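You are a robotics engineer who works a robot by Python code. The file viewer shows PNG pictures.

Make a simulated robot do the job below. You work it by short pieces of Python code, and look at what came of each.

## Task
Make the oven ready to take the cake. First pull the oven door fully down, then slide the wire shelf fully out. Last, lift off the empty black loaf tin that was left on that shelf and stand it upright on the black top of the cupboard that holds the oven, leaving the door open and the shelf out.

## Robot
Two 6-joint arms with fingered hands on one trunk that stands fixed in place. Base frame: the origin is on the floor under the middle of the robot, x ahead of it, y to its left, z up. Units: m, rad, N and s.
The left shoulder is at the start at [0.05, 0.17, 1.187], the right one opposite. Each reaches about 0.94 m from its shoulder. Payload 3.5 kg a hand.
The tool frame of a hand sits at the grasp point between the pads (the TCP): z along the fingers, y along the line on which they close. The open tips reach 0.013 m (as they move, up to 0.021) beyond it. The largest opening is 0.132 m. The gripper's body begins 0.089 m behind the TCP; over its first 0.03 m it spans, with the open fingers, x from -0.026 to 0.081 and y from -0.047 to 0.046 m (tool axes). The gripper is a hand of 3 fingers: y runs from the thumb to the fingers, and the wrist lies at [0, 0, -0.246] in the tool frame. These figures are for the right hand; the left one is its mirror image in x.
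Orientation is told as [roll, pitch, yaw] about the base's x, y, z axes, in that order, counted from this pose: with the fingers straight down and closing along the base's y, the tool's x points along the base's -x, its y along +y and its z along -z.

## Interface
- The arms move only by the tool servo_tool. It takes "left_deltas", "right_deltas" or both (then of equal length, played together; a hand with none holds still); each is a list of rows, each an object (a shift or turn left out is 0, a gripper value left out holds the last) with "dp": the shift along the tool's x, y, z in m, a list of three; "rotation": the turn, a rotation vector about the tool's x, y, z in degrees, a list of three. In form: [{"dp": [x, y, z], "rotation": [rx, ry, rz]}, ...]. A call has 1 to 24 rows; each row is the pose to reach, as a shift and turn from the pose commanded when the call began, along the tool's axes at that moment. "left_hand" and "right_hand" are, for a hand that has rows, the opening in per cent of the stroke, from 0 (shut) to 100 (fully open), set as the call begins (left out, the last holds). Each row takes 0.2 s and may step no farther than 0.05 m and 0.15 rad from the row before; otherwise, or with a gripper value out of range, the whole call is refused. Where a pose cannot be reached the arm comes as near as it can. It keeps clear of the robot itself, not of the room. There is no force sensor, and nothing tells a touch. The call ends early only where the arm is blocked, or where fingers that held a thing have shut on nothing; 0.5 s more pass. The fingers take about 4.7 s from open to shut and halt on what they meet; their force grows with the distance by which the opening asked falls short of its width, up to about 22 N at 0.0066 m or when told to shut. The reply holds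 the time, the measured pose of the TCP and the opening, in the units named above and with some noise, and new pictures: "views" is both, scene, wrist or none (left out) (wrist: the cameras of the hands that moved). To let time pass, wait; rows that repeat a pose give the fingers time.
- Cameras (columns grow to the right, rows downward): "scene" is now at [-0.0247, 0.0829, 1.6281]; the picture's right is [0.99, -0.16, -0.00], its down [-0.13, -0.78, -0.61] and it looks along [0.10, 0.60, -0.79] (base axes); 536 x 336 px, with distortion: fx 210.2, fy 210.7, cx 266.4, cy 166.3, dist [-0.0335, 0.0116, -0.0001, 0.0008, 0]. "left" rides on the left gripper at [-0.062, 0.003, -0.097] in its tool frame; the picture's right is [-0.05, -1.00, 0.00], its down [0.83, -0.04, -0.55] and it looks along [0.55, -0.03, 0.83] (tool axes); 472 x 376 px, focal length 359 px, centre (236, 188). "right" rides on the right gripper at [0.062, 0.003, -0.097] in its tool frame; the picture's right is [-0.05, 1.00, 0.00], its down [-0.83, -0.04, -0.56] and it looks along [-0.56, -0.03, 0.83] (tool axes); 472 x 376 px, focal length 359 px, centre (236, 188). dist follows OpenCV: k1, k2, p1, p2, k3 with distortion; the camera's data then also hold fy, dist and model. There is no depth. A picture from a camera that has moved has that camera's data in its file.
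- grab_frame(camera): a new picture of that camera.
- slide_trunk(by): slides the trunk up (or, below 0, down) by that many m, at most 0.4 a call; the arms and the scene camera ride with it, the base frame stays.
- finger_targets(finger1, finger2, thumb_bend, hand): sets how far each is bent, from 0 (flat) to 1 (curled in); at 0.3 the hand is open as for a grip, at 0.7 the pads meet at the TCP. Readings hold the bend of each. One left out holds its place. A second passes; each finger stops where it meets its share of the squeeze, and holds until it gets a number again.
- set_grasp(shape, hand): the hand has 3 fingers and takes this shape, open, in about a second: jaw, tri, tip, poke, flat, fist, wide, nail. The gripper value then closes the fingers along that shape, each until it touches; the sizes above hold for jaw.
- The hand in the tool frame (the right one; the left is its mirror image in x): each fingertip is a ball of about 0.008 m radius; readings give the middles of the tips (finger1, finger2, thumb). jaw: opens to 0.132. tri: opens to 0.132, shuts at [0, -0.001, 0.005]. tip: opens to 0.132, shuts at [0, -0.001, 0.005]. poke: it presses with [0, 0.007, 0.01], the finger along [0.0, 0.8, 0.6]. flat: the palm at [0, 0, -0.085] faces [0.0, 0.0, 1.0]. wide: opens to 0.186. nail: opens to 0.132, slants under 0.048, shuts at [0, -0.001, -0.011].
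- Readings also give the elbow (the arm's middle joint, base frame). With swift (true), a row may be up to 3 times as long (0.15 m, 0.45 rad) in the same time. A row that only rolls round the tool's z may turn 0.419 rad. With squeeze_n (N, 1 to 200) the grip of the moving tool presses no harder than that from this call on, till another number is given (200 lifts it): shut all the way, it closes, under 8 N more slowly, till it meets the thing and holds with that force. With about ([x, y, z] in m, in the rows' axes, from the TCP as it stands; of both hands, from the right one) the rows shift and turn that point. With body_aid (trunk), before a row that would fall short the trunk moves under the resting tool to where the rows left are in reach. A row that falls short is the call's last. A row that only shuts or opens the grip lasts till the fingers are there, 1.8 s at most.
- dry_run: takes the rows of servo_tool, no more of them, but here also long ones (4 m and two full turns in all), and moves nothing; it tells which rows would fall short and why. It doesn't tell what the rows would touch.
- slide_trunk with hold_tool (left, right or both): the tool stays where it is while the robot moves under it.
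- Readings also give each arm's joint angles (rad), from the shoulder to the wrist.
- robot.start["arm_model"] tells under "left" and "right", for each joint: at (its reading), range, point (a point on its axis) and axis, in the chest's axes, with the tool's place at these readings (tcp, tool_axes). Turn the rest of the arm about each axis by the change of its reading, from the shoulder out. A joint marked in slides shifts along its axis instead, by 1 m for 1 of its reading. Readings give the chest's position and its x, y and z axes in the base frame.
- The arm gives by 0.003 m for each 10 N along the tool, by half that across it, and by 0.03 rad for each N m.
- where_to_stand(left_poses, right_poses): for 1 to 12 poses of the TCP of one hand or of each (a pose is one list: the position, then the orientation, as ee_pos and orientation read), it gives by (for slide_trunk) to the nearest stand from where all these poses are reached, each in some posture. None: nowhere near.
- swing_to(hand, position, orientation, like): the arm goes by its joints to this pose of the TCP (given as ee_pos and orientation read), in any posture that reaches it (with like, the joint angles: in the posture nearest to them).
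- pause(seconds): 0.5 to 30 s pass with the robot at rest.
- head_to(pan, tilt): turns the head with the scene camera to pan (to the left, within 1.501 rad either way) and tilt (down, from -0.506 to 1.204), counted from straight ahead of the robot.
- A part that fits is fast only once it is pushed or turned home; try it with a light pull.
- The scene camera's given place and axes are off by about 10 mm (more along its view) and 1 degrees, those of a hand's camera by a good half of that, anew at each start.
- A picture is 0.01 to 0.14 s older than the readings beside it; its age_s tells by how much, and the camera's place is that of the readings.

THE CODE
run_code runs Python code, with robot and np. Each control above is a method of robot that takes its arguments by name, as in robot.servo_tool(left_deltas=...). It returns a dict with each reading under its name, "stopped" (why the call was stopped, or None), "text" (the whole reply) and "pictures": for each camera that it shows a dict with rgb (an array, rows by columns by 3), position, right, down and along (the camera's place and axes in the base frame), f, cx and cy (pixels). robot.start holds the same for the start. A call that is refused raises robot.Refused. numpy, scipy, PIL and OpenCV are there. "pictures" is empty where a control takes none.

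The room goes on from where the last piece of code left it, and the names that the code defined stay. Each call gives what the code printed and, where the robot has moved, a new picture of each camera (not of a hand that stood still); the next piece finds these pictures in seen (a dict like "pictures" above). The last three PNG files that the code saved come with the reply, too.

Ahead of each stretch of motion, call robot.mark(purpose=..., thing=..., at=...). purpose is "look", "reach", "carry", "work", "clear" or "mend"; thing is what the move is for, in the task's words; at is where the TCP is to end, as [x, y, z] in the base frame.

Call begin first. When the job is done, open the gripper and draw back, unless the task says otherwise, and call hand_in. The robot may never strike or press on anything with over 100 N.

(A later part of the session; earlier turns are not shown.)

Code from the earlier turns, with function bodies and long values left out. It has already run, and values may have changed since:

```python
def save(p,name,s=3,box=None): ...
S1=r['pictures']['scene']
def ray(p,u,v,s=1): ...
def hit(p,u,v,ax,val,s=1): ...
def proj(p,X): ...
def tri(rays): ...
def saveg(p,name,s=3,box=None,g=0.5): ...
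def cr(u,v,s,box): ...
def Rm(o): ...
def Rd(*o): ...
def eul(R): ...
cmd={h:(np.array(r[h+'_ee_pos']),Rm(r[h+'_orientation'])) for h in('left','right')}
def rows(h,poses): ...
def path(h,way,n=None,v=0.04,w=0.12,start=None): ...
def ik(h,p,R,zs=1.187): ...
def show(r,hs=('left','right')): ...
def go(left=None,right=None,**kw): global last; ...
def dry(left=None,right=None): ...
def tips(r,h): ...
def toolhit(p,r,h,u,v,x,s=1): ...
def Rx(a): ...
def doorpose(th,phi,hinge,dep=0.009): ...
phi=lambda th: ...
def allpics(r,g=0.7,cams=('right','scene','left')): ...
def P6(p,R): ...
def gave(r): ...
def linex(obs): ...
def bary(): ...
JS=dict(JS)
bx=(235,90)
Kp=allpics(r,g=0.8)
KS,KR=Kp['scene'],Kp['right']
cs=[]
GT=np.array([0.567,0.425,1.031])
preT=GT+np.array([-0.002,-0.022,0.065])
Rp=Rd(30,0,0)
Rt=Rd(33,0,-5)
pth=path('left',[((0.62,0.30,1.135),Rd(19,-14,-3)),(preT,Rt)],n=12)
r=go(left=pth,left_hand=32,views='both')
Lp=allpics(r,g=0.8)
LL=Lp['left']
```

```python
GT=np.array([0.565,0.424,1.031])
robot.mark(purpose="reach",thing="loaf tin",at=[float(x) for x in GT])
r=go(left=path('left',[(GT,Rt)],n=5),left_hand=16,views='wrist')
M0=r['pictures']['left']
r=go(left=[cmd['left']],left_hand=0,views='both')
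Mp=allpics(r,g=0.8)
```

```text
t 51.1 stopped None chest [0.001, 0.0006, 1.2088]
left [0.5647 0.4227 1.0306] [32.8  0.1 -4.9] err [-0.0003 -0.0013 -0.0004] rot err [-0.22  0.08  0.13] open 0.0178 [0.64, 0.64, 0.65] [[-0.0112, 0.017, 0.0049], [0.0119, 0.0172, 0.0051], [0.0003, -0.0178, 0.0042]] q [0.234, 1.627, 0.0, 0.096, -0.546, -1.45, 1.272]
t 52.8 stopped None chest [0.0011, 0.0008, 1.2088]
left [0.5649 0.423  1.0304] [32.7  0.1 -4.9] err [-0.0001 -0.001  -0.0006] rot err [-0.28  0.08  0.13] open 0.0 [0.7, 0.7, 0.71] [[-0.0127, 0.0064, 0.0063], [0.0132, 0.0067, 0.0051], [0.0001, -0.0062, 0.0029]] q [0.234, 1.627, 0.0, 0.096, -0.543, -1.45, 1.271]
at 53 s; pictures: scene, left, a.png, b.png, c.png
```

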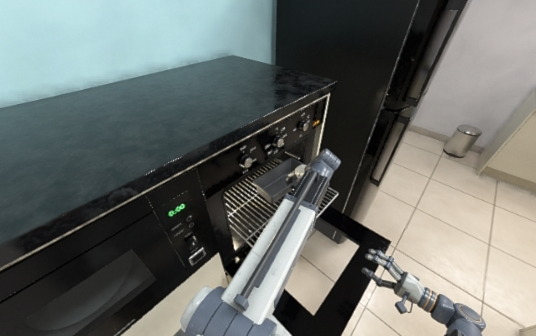

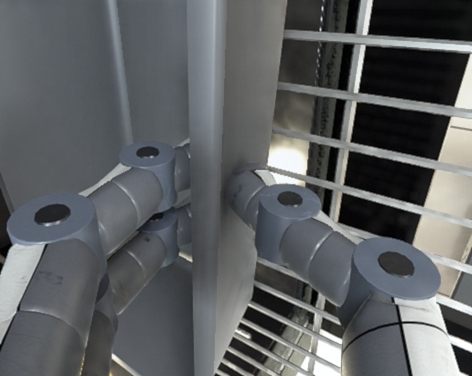

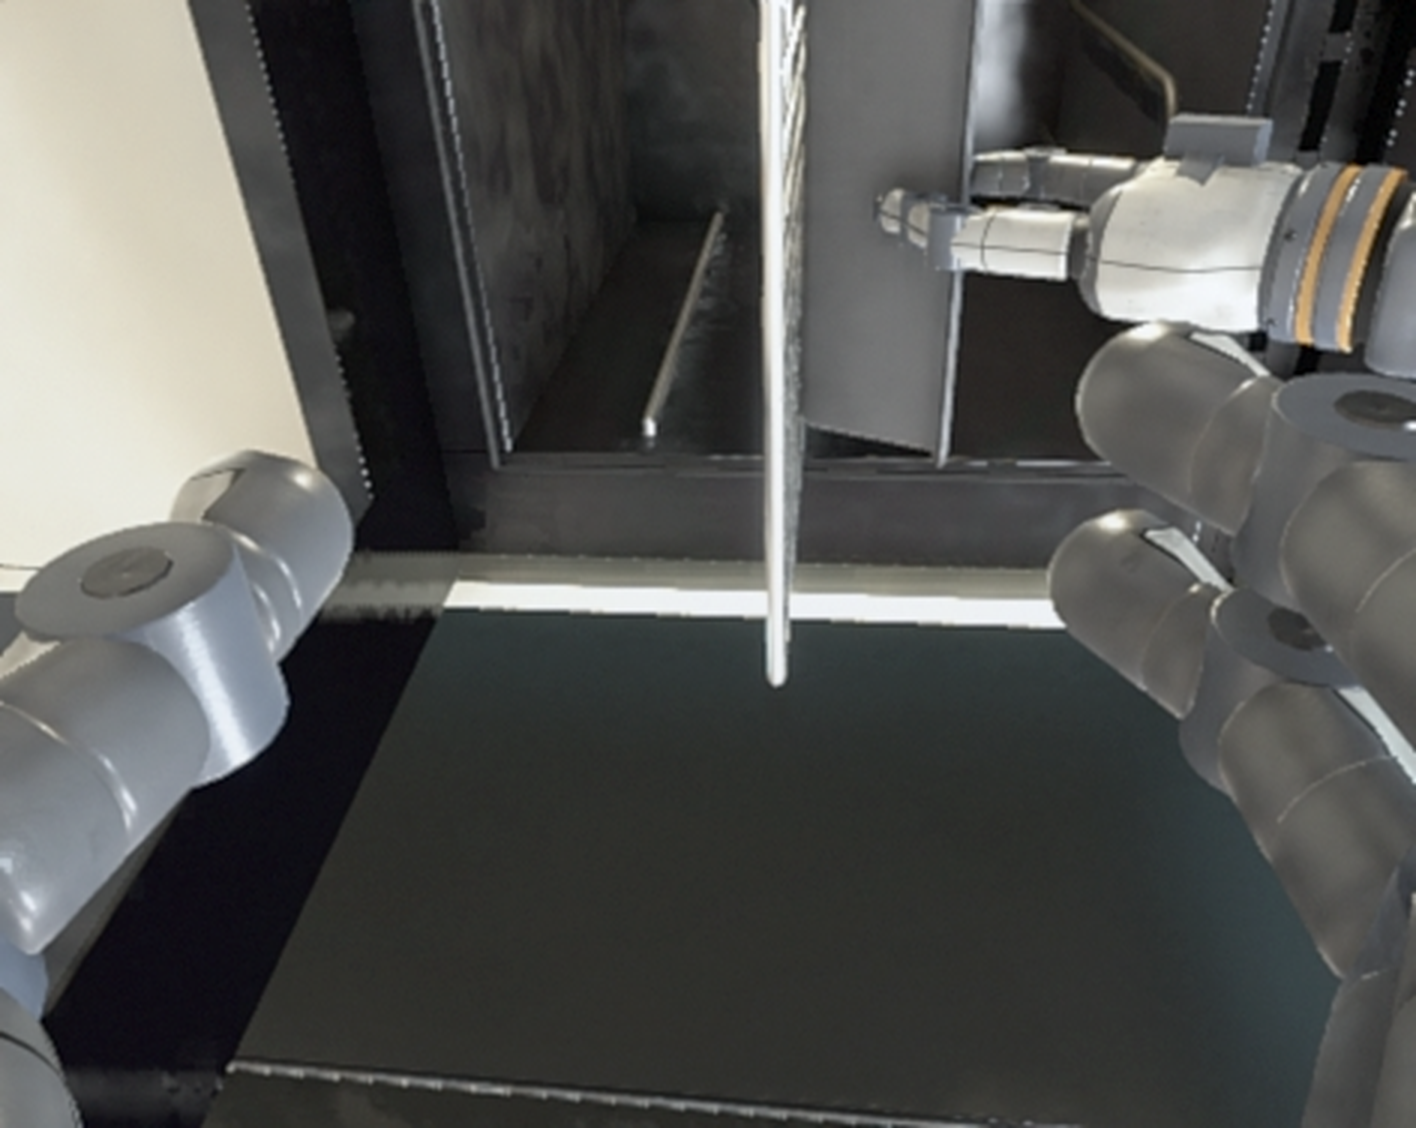

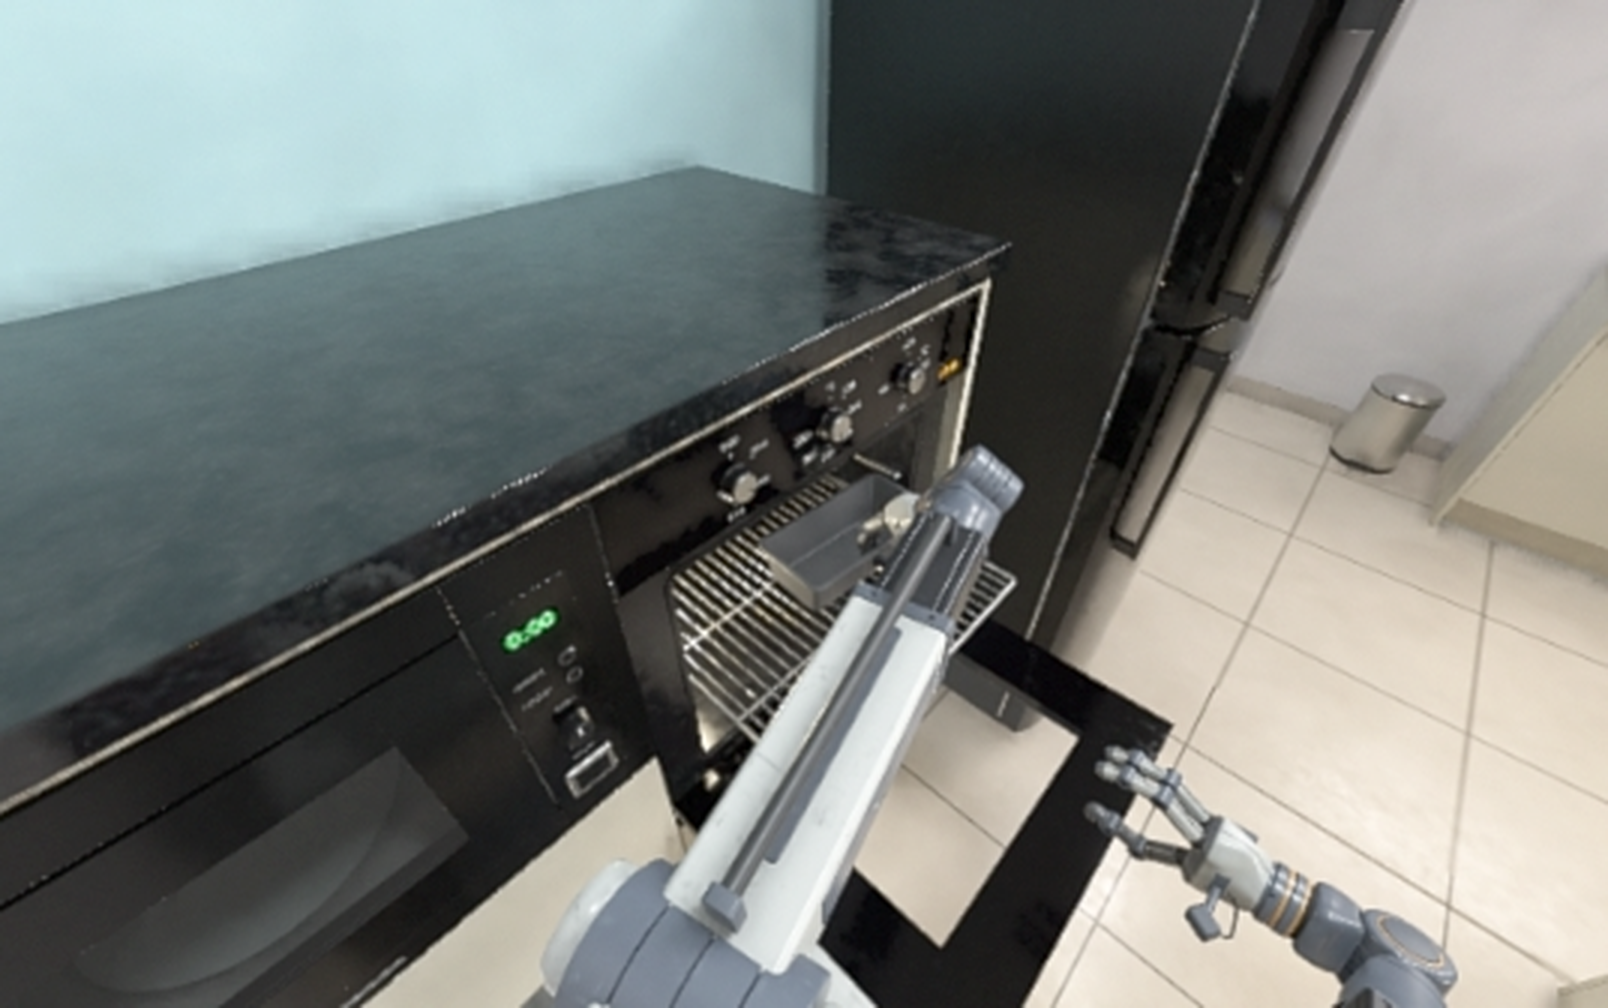

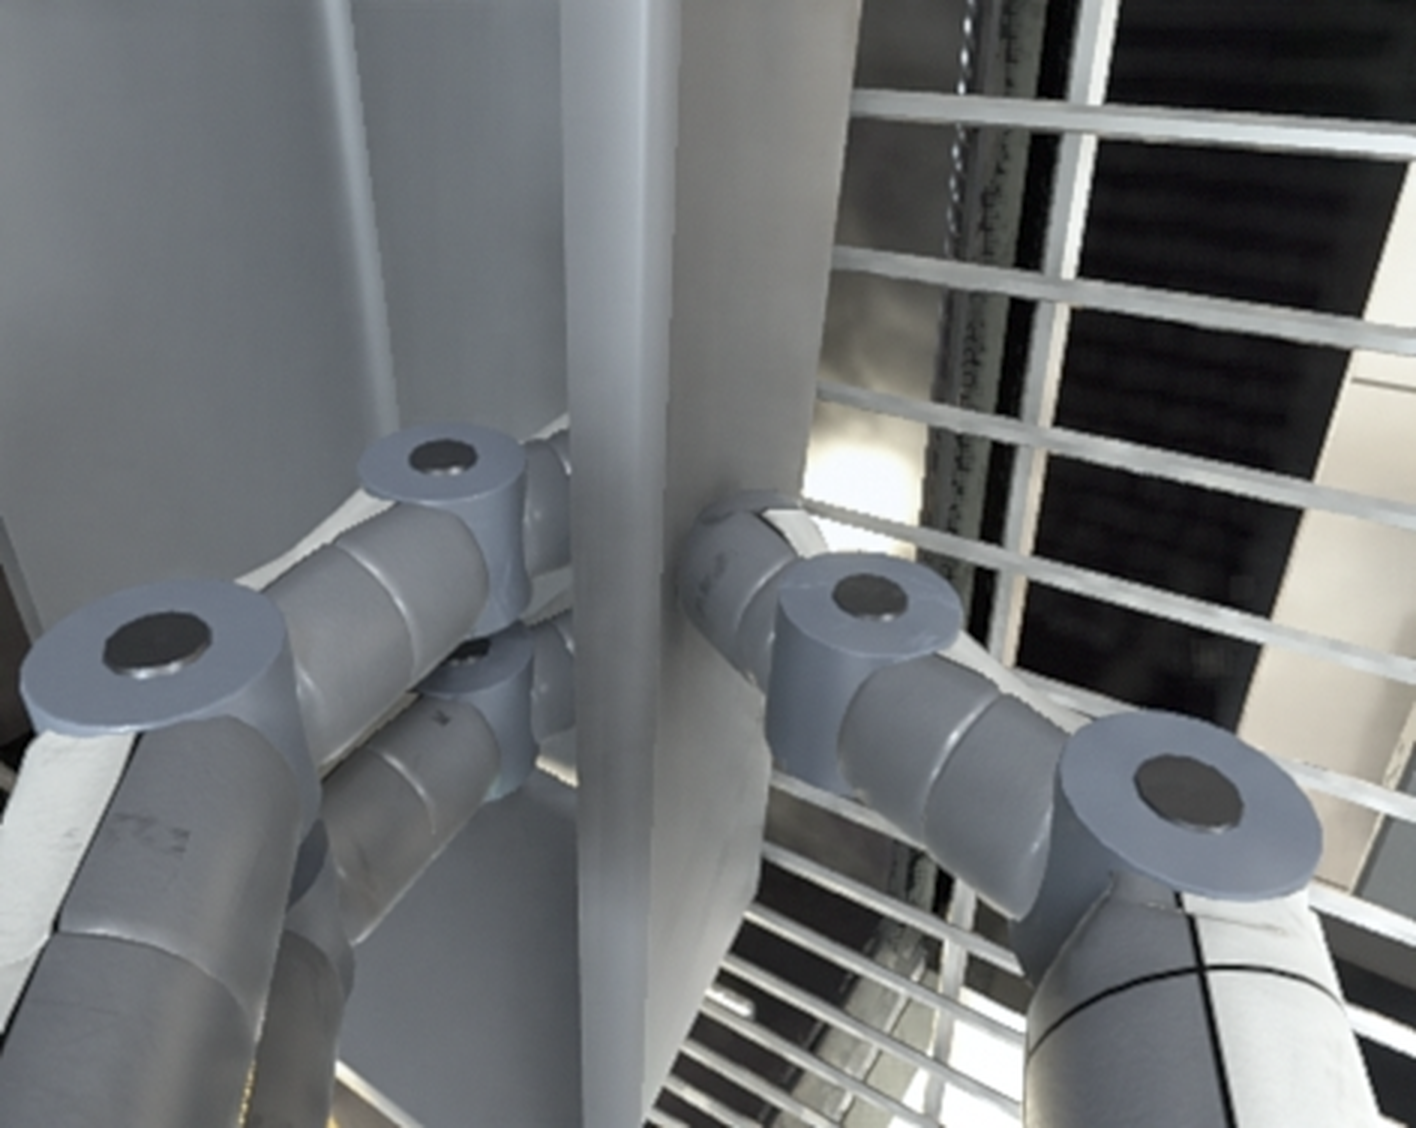

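```python
robot.mark(purpose="carry",thing="loaf tin",at=[0.48,0.55,1.453])
r=go(left=path('left',[(GT+[-0.006,-0.004,0.016],Rt),(GT+[-0.016,-0.04,0.045],Rt)],n=6),views='both')
Np=allpics(r,g=0.8)
```

```text
t 54.3 stopped None chest [0.0012, 0.0007, 1.2087]
left [0.5477 0.3827 1.0758] [32.9  0.2 -4.9] err [-0.0013 -0.0013 -0.0002] rot err [-0.04  0.18  0.07] open 0.0 [0.69, 0.7, 0.71] [[-0.0123, 0.0081, 0.0056], [0.0122, 0.0084, 0.0058], [0.0001, -0.0062, 0.0029]] q [0.162, 1.721, 0.0, 0.077, -0.555, -1.566, 1.281]
at 54 s; pictures: scene, left, a.png, b.png, c.png
```

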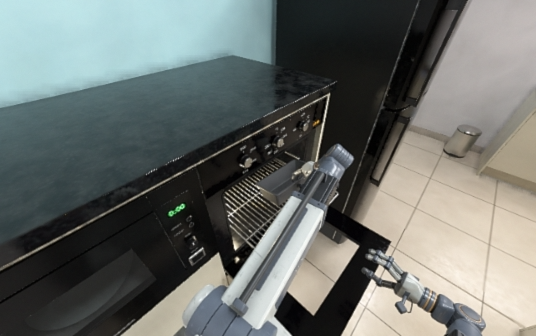

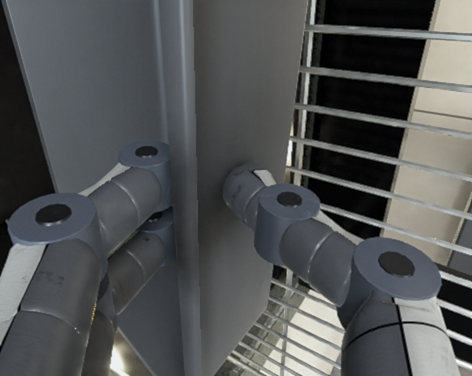

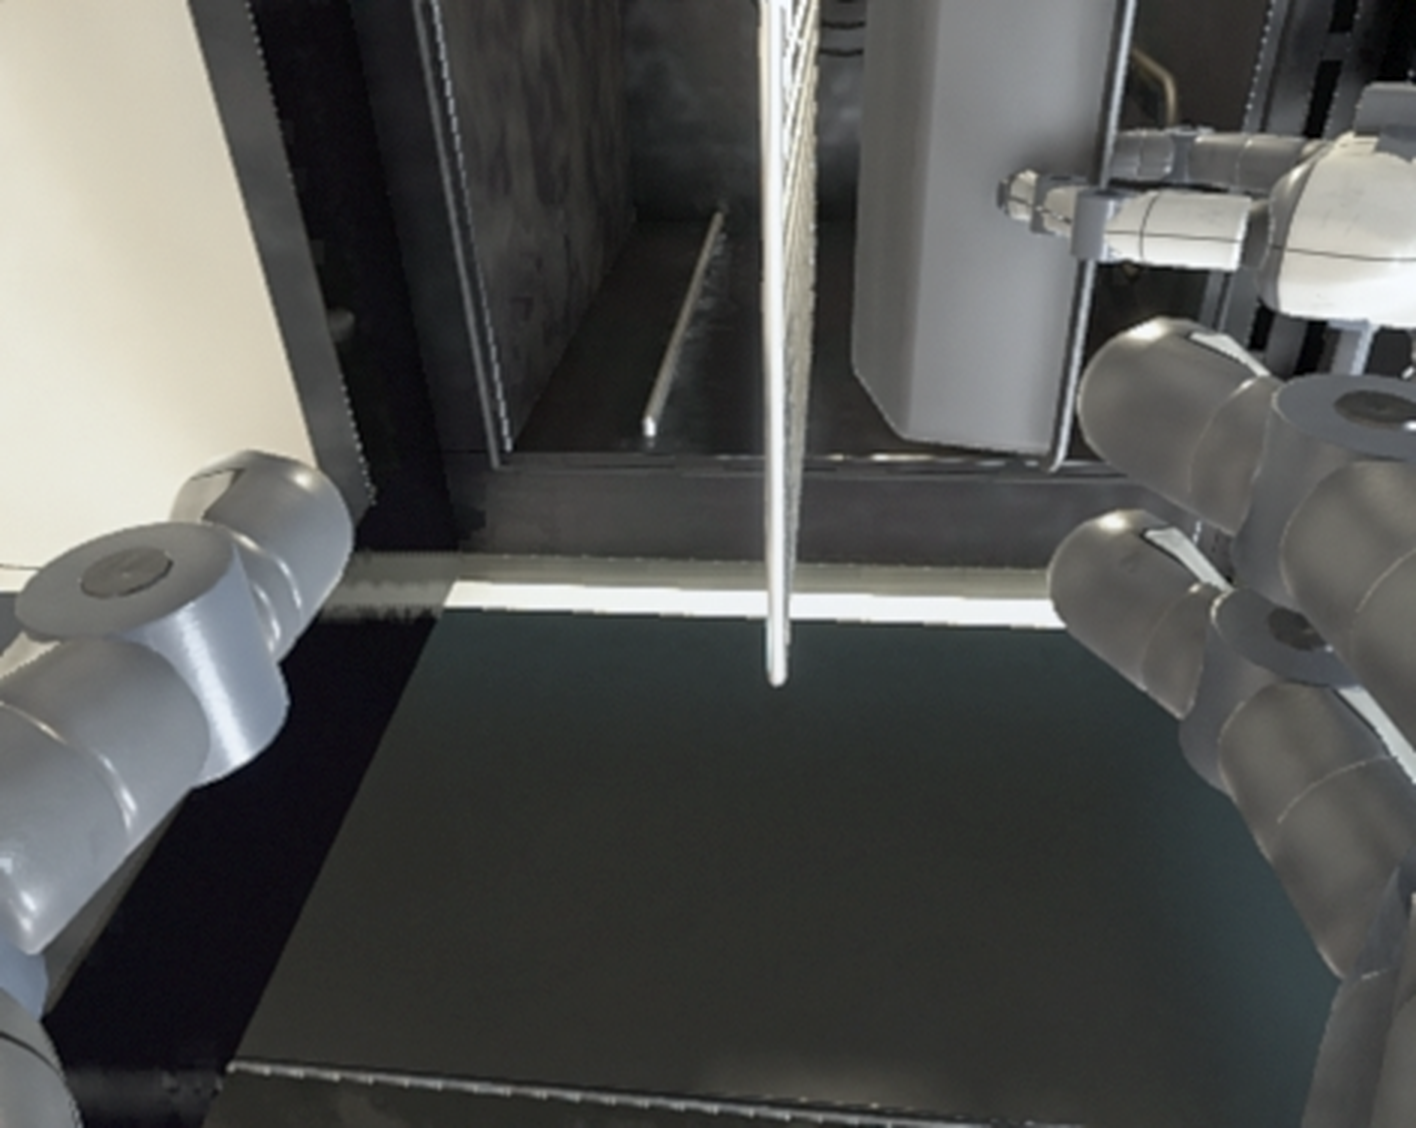

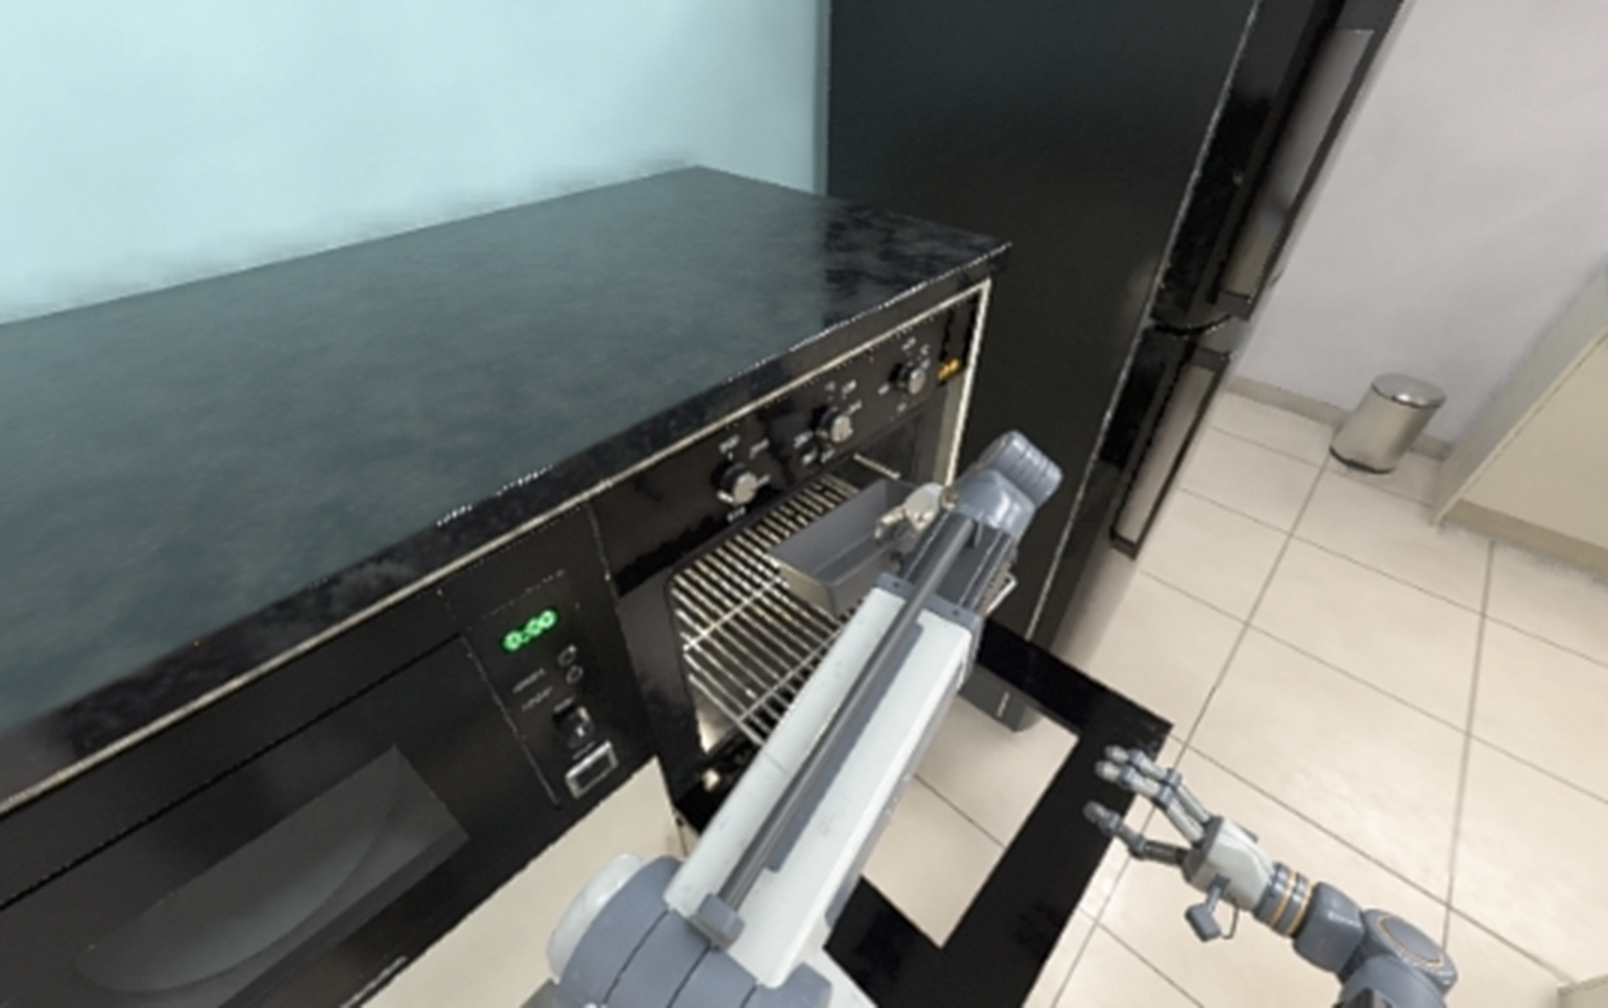

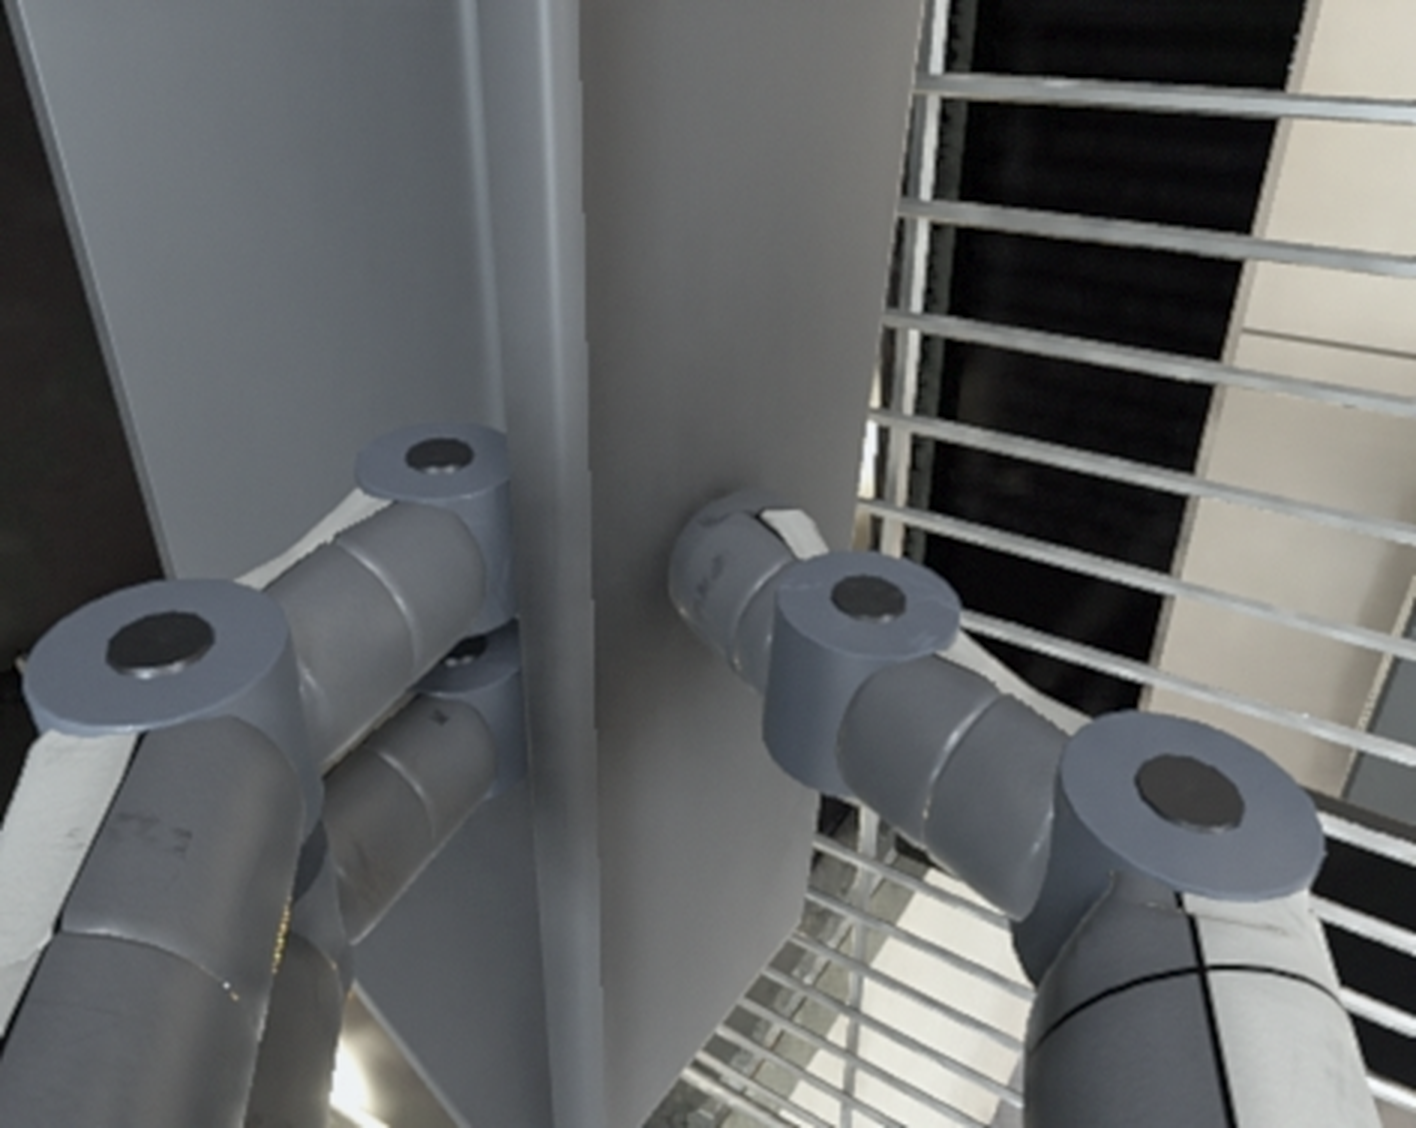

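```python
NR=Np['right']
a=hit(NR,925,200,1,0.387,3);b=hit(NR,859,200,1,0.478,3);print(a,b,np.degrees(np.arctan2(a[2]-b[2],0.091)))
print(hit(Np['scene'],767,555,0,0.435,3),hit(KS,756,543,0,0.452,3))
def corners(p,R,droop=13):
    # tin corners as held, in base frame
    loc=np.array([[sx*l,y,z] for sx in(-1,1) for l,y,z in[(0.126,-0.009,0.021),(0.126,0.116,0.021),(0.112,0.008,-0.05),(0.112,0.102,-0.05)]])
    return p+(loc@Rd(33+droop,0,0))@R.T
way=[((0.548,0.30,1.105),Rd(42,0,-7)),((0.56,0.245,1.20),Rd(46,0,-13)),((0.59,0.225,1.36),Rd(46,0,-21)),((0.605,0.245,1.468),Rd(46,0,-25)),((0.585,0.36,1.497),Rd(46,0,-18)),((0.50,0.55,1.485),Rd(46,0,0))]
pth=path('left',way,n=24)
for p,R in pth:
    c=corners(p,R);print(p,'ymax %.3f zmin %.3f'%(c[:,1].max(),c[:,2].min()),ik('left',p,R,1.21))
print(max(np.linalg.norm(a[0]-b[0]) for a,b in zip(pth,pth[1:])))
dry(left=pth)
```

```text
[0.5482 0.387  1.0305] [0.5724 0.478  1.0058] 15.216093394644263
[0.435  0.5044 1.0749] [0.452  0.5442 1.0585]
[0.5485 0.3692 1.079 ] ymax 0.498 zmin 1.010 {'w': array([0.5356, 0.2305, 1.2817]), 'L': np.float64(0.495), 'yaw': np.float64(7.1), 'pit': np.float64(8.3), 'wp': np.float64(89.9)}
[0.5477 0.3404 1.086 ] ymax 0.470 zmin 1.022 {'w': array([0.5324, 0.1911, 1.2809]), 'L': np.float64(0.488), 'yaw': np.float64(2.5), 'pit': np.float64(8.3), 'wp': np.float64(91.6)}
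[0.5477 0.308  1.0997] ymax 0.439 zmin 1.041 {'w': array([0.5289, 0.1471, 1.2848]), 'L': np.float64(0.485), 'yaw': np.float64(-2.7), 'pit': np.float64(8.9), 'wp': np.float64(94.1)}
[0.5495 0.282  1.1224] ymax 0.415 zmin 1.068 {'w': array([0.5255, 0.1138, 1.3002]), 'L': np.float64(0.487), 'yaw': np.float64(-6.7), 'pit': np.float64(10.7), 'wp': np.float64(96.8)}
[0.5531 0.2628 1.1529] ymax 0.399 zmin 1.101 {'w': array([0.5226, 0.0911, 1.3264]), 'L': np.float64(0.493), 'yaw': np.float64(-9.5), 'pit': np.float64(13.7), 'wp': np.float64(99.2)}
[0.558  0.2489 1.1874] ymax 0.389 zmin 1.137 {'w': array([0.5206, 0.0764, 1.3587]), 'L': np.float64(0.502), 'yaw': np.float64(-11.2), 'pit': np.float64(17.2), 'wp': np.float64(101.2)}
[0.5637 0.2392 1.2221] ymax 0.383 zmin 1.172 {'w': array([0.52  , 0.0672, 1.3924]), 'L': np.float64(0.515), 'yaw': np.float64(-12.3), 'pit': np.float64(20.8), 'wp': np.float64(102.9)}
[0.5699 0.2326 1.256 ] ymax 0.379 zmin 1.206 {'w': array([0.5209, 0.0618, 1.4261]), 'L': np.float64(0.529), 'yaw': np.float64(-12.9), 'pit': np.float64(24.1), 'wp': np.float64(104.3)}
[0.5765 0.2285 1.2901] ymax 0.377 zmin 1.240 {'w': array([0.5226, 0.0593, 1.4603]), 'L': np.float64(0.546), 'yaw': np.float64(-13.2), 'pit': np.float64(27.3), 'wp': np.float64(105.5)}
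[0.5834 0.2262 1.3253] ymax 0.377 zmin 1.275 {'w': array([0.5247, 0.0589, 1.4958]), 'L': np.float64(0.565), 'yaw': np.float64(-13.2), 'pit': np.float64(30.4), 'wp': np.float64(106.5)}
[0.5905 0.2249 1.3625] ymax 0.379 zmin 1.312 {'w': array([0.5267, 0.0599, 1.5334]), 'L': np.float64(0.586), 'yaw': np.float64(-13.0), 'pit': np.float64(33.5), 'wp': np.float64(107.4)}
[0.5973 0.225  1.4015] ymax 0.381 zmin 1.351 {'w': array([0.5282, 0.0623, 1.5725]), 'L': np.float64(0.61), 'yaw': np.float64(-12.7), 'pit': np.float64(36.5), 'wp': np.float64(108.0)}
[0.6027 0.2301 1.4382] ymax 0.388 zmin 1.388 {'w': array([0.5293, 0.0692, 1.6091]), 'L': np.float64(0.632), 'yaw': np.float64(-11.9), 'pit': np.float64(39.2), 'wp': np.float64(108.5)}
[0.605  0.2444 1.4673] ymax 0.403 zmin 1.417 {'w': array([0.5302, 0.0841, 1.6382]), 'L': np.float64(0.649), 'yaw': np.float64(-10.1), 'pit': np.float64(41.3), 'wp': np.float64(108.6)}
[0.6032 0.2708 1.4853] ymax 0.428 zmin 1.435 {'w': array([0.531 , 0.1092, 1.6562]), 'L': np.float64(0.659), 'yaw': np.float64(-7.2), 'pit': np.float64(42.6), 'wp': np.float64(108.5)}
[0.5976 0.306  1.494 ] ymax 0.461 zmin 1.444 {'w': array([0.5314, 0.1419, 1.6649]), 'L': np.float64(0.663), 'yaw': np.float64(-3.3), 'pit': np.float64(43.3), 'wp': np.float64(108.0)}
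[0.589  0.3451 1.4968] ymax 0.496 zmin 1.447 {'w': array([0.5309, 0.1779, 1.6677]), 'L': np.float64(0.664), 'yaw': np.float64(0.9), 'pit': np.float64(43.6), 'wp': np.float64(107.4)}
[0.578  0.3832 1.4969] ymax 0.530 zmin 1.447 {'w': array([0.5289, 0.2132, 1.6678]), 'L': np.float64(0.664), 'yaw': np.float64(5.2), 'pit': np.float64(43.6), 'wp': np.float64(106.9)}
[0.5653 0.4187 1.496 ] ymax 0.560 zmin 1.446 {'w': array([0.5253, 0.2463, 1.6669]), 'L': np.float64(0.664), 'yaw': np.float64(9.1), 'pit': np.float64(43.5), 'wp': np.float64(106.3)}
[0.5511 0.452  1.4942] ymax 0.588 zmin 1.444 {'w': array([0.5205, 0.2777, 1.6651]), 'L': np.float64(0.663), 'yaw': np.float64(12.9), 'pit': np.float64(43.3), 'wp': np.float64(105.9)}
[0.5358 0.4837 1.4917] ymax 0.614 zmin 1.442 {'w': array([0.5147, 0.308 , 1.6626]), 'L': np.float64(0.663), 'yaw': np.float64(16.5), 'pit': np.float64(43.0), 'wp': np.float64(105.4)}
[0.5198 0.5142 1.4888] ymax 0.638 zmin 1.439 {'w': array([0.5083, 0.3376, 1.6597]), 'L': np.float64(0.664), 'yaw': np.float64(20.1), 'pit': np.float64(42.7), 'wp': np.float64(104.9)}
[0.5066 0.5381 1.4863] ymax 0.657 zmin 1.436 {'w': array([0.5028, 0.3612, 1.6572]), 'L': np.float64(0.664), 'yaw': np.float64(22.9), 'pit': np.float64(42.3), 'wp': np.float64(104.5)}
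[0.5   0.55  1.485] ymax 0.666 zmin 1.435 {'w': array([0.5   , 0.373 , 1.6559]), 'L': np.float64(0.665), 'yaw': np.float64(24.3), 'pit': np.float64(42.1), 'wp': np.float64(104.2)}
0.04008055692074724
every row is in reach
left fingertips at the last pose, as now bent (base frame): [[0.51, 0.56, 1.486], [0.486, 0.56, 1.486], [0.498, 0.547, 1.477]]
at 54 s; pictures: scene
```

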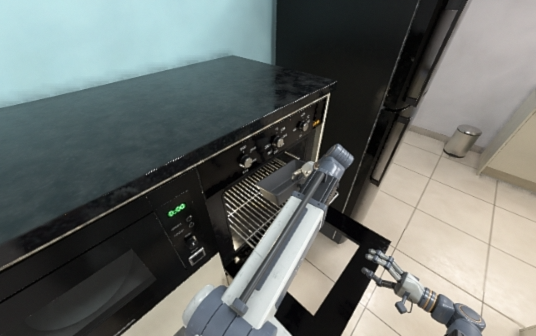

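```python
way=[((0.548,0.30,1.105),Rd(43,0,-7)),((0.56,0.243,1.20),Rd(48,0,-12)),((0.585,0.222,1.36),Rd(48,0,-19)),((0.598,0.242,1.478),Rd(48,0,-22)),((0.58,0.36,1.508),Rd(48,0,-16)),((0.50,0.55,1.485),Rd(48,0,0))]
pth=path('left',way,n=24)
print(max(ik('left',p,R,1.21)['wp'] for p,R in pth),max(ik('left',p,R,1.21)['pit'] for p,R in pth))
robot.mark(purpose="carry",thing="loaf tin",at=[0.50,0.55,1.453])
r=go(left=pth,views='both')
Op=allpics(r,g=0.7,cams=('scene','left'))
saveg(Op['scene'],'c.png',10,(190,40,350,150),0.6)
```

```text
110.0 43.9
t 59.4 stopped None chest [0.0025, -0.0003, 1.2088]
left [0.4999 0.5498 1.4844] [47.8 -0.2 -0.3] err [-0.0001 -0.0002 -0.0006] rot err [-0.22 -0.23 -0.34] open 0.0 [0.7, 0.7, 0.7] [[-0.0123, 0.0081, 0.0056], [0.0122, 0.0084, 0.0058], [0.0001, -0.0062, 0.0029]] q [0.415, 2.307, 0.0, 0.237, -0.766, -1.798, 0.771]
at 59 s; pictures: scene, left, a.png, b.png, c.png
```

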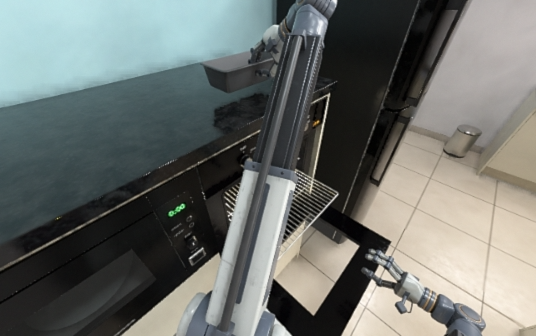

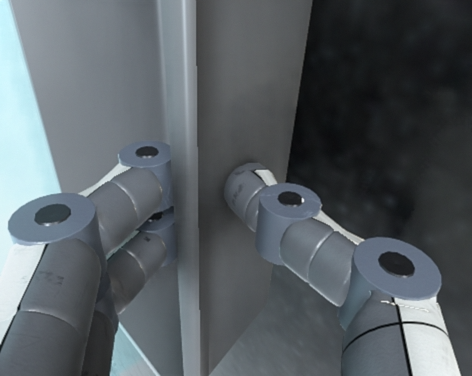

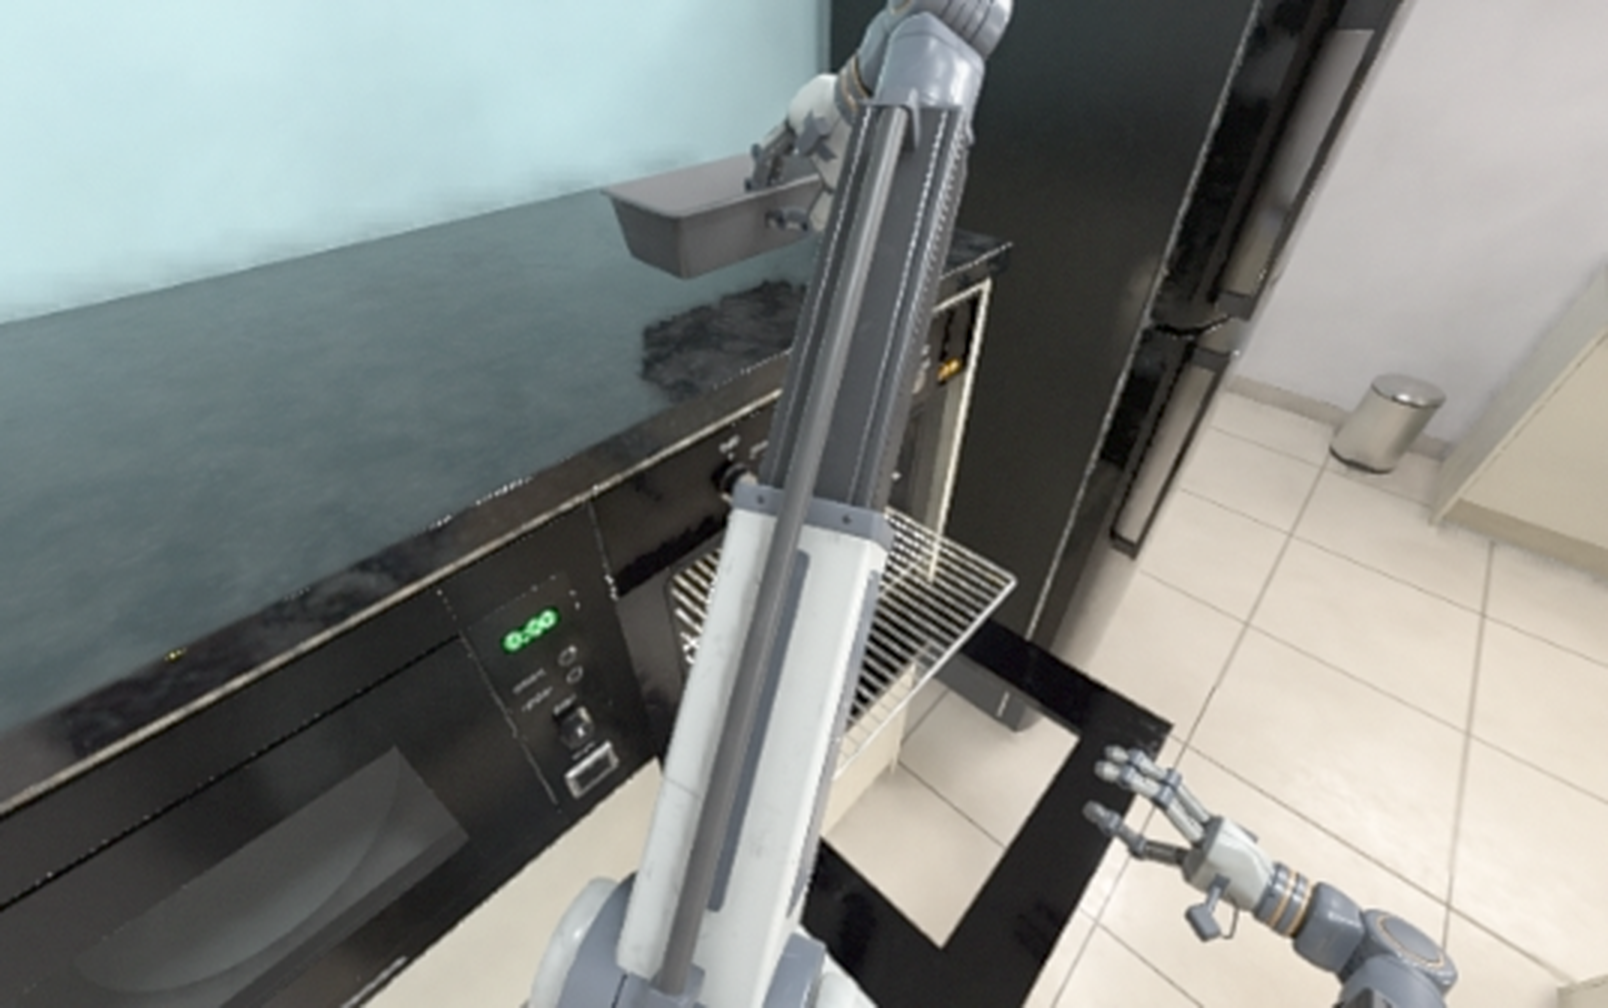

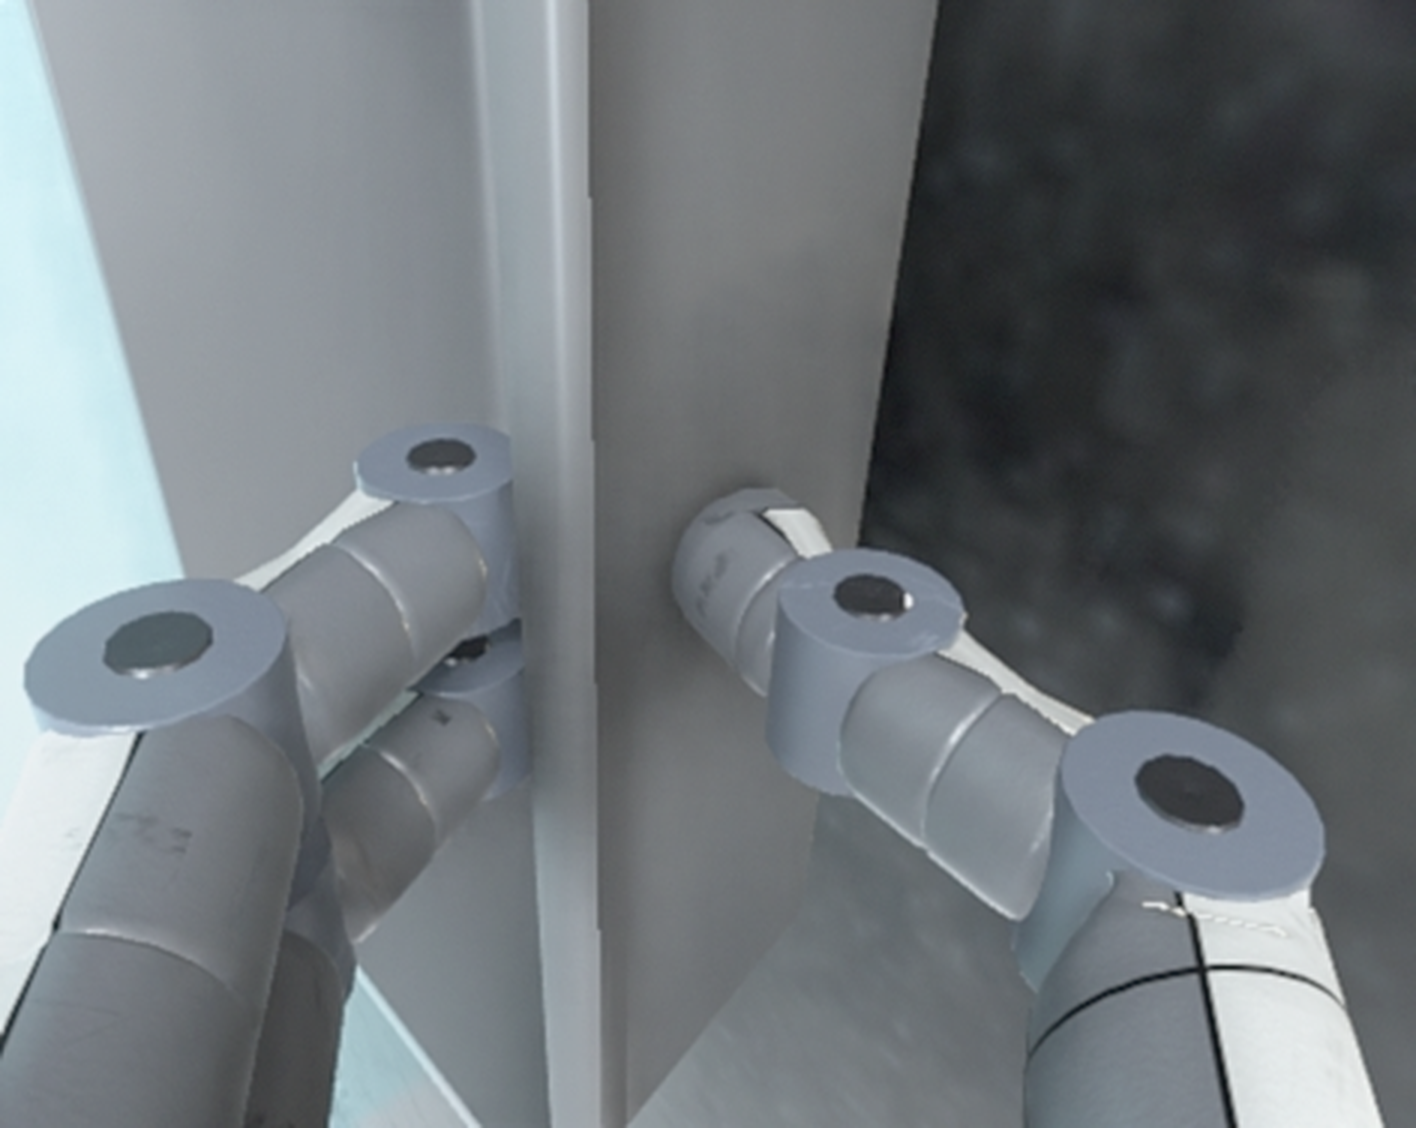

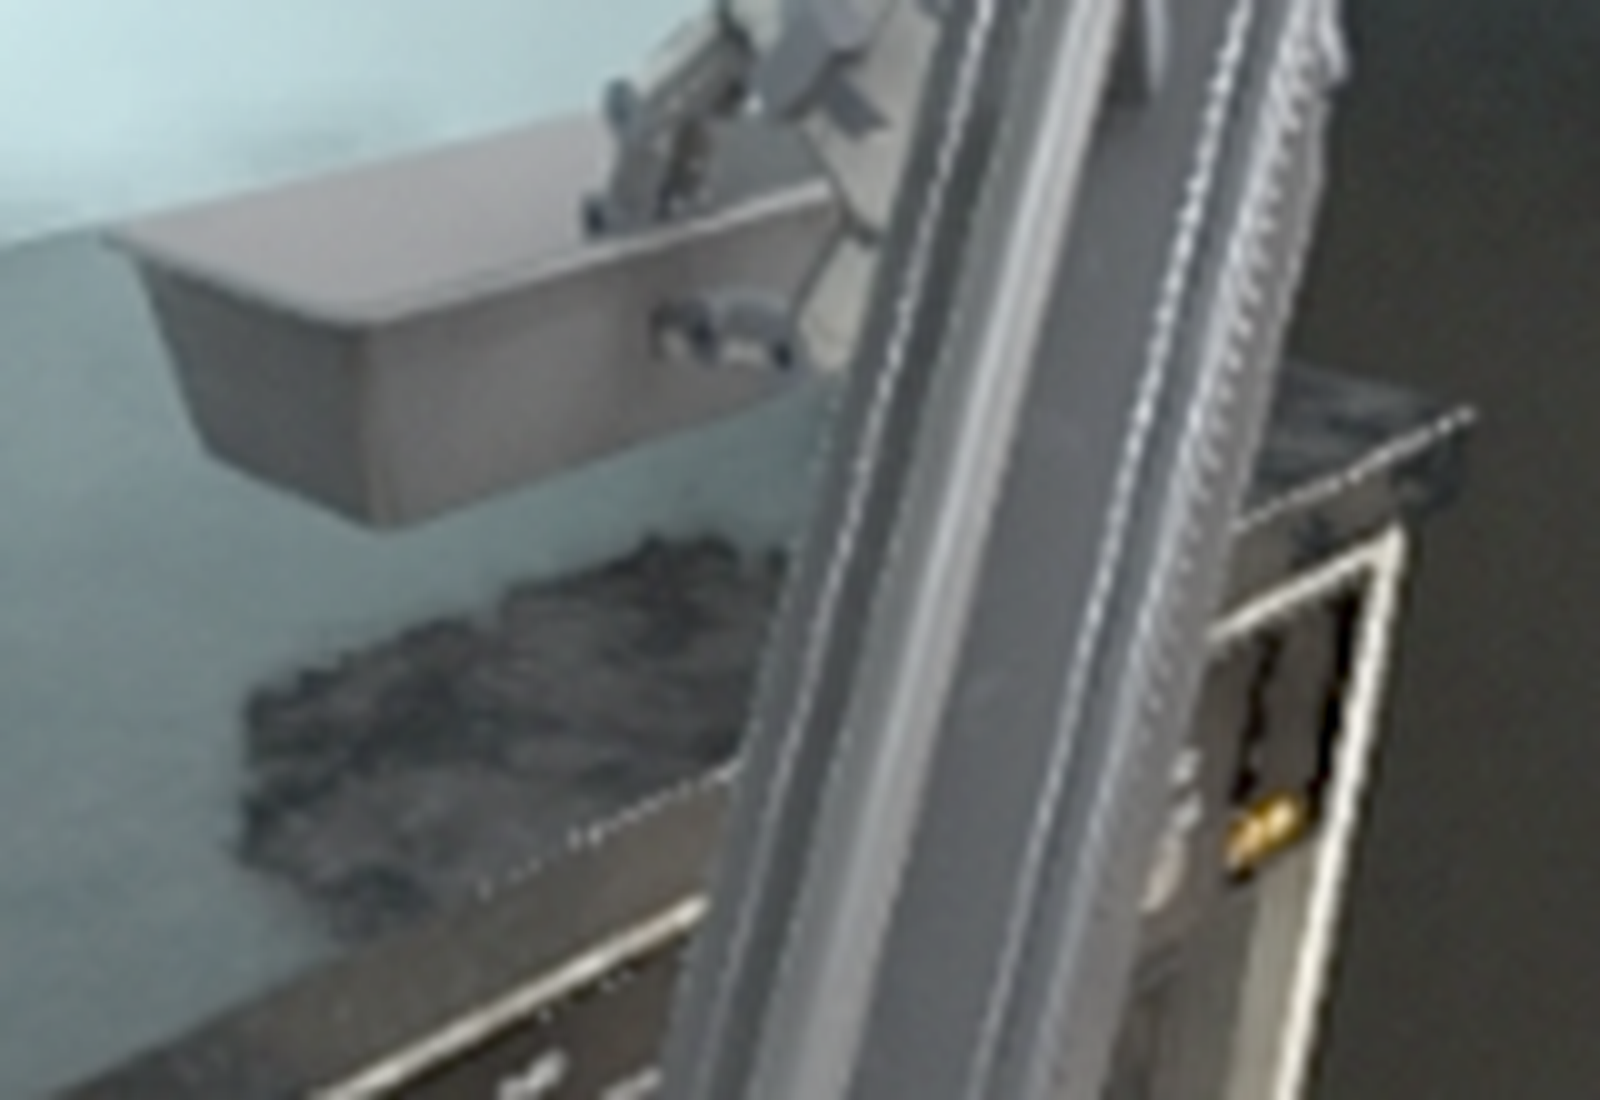

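```python
OS=Op['scene'];b2=(190,40)
p=np.array(r['left_ee_pos']);R=Rm(r['left_orientation'])
for dr in (15,17,19):
    c=corners(p,R,dr); print(dr,((proj(OS,c)-b2+0.5)*10).round().tolist())
c=corners(p,R,16)
print(c)
for i,uv,ru in [(3,(203,452),(243,698)),(1,(95,235),(225,858))]:
    a=hit(OS,*cr(*uv,10,b2),1,c[i,1]);b=hit(OS,*cr(*ru,10,b2),1,c[i,1]);print(a,b,(a[2]+b[2])/2)
print('front bottom',[hit(OS,*cr(*uv,10,b2),1,c[2,1]) for uv in[(385,533),(600,462),(760,402)]])
print('front rim',[hit(OS,*cr(*uv,10,b2),1,c[0,1]+0.004) for uv in[(360,318),(600,250),(820,185)]])
print('refl back bottom',[hit(OS,*cr(*uv,10,b2),1,c[3,1]) for uv in[(243,698),(450,620),(660,540)]])
print('tips',(proj(OS,tips(r,'left'))-b2+0.5)*10)
```

```text
15 [[337.0, 335.0], [77.0, 251.0], [373.0, 567.0], [187.0, 490.0], [953.0, 163.0], [685.0, 108.0], [880.0, 384.0], [691.0, 330.0]]
17 [[335.0, 333.0], [78.0, 265.0], [376.0, 570.0], [192.0, 502.0], [952.0, 162.0], [684.0, 120.0], [884.0, 386.0], [694.0, 341.0]]
19 [[334.0, 332.0], [80.0, 279.0], [380.0, 572.0], [198.0, 515.0], [950.0, 160.0], [684.0, 132.0], [888.0, 387.0], [698.0, 351.0]]
[[0.3738 0.542  1.5051]
 [0.3745 0.667  1.5024]
 [0.3881 0.5574 1.4338]
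 [0.3887 0.6514 1.4318]
 [0.6258 0.5405 1.5061]
 [0.6265 0.6655 1.5034]
 [0.6121 0.5561 1.4347]
 [0.6127 0.65   1.4327]]
[0.3963 0.6514 1.4436] [0.396  0.6514 1.3612] 1.4023779776854406
[0.3817 0.667  1.5073] [0.3872 0.667  1.298 ] 1.4026491105673675
front bottom [array([0.3935, 0.5574, 1.4427]), array([0.4787, 0.5574, 1.4413]), array([0.5516, 0.5574, 1.4425])]
front rim [array([0.385 , 0.546 , 1.5059]), array([0.4724, 0.546 , 1.5064]), array([0.5671, 0.546 , 1.5079])]
refl back bottom [array([0.396 , 0.6514, 1.3612]), array([0.4871, 0.6514, 1.3601]), array([0.594 , 0.6514, 1.3595])]
tips [[668.0459 285.1074]
 [609.218  301.7185]
 [666.5388 331.4536]]
at 59 s; pictures: none, as the robot has not moved
```

```python
Rp=Rd(48,0,0)
r=go(left=[(np.array([0.5,0.55,z]),Rp) for z in (1.478,1.467,1.458,1.452,1.448)],views='both')
Pp=allpics(r,g=0.7,cams=('scene','left'))
saveg(Pp['scene'],'a.png',10,(190,40,350,150),0.6)
```

```text
t 60.8 stopped None chest [0.0024, -0.0005, 1.2089]
left [0.4987 0.5488 1.4471] [48.  -0.2 -0.3] err [-0.0013 -0.0012 -0.0009] rot err [ 0.01 -0.23 -0.29] open 0.0 [0.7, 0.7, 0.7] [[-0.0123, 0.0081, 0.0056], [0.0122, 0.0084, 0.0058], [0.0001, -0.0062, 0.0029]] q [0.414, 2.264, 0.0, 0.213, -0.763, -1.766, 0.803]
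at 61 s; pictures: scene, left, b.png, a.png
```

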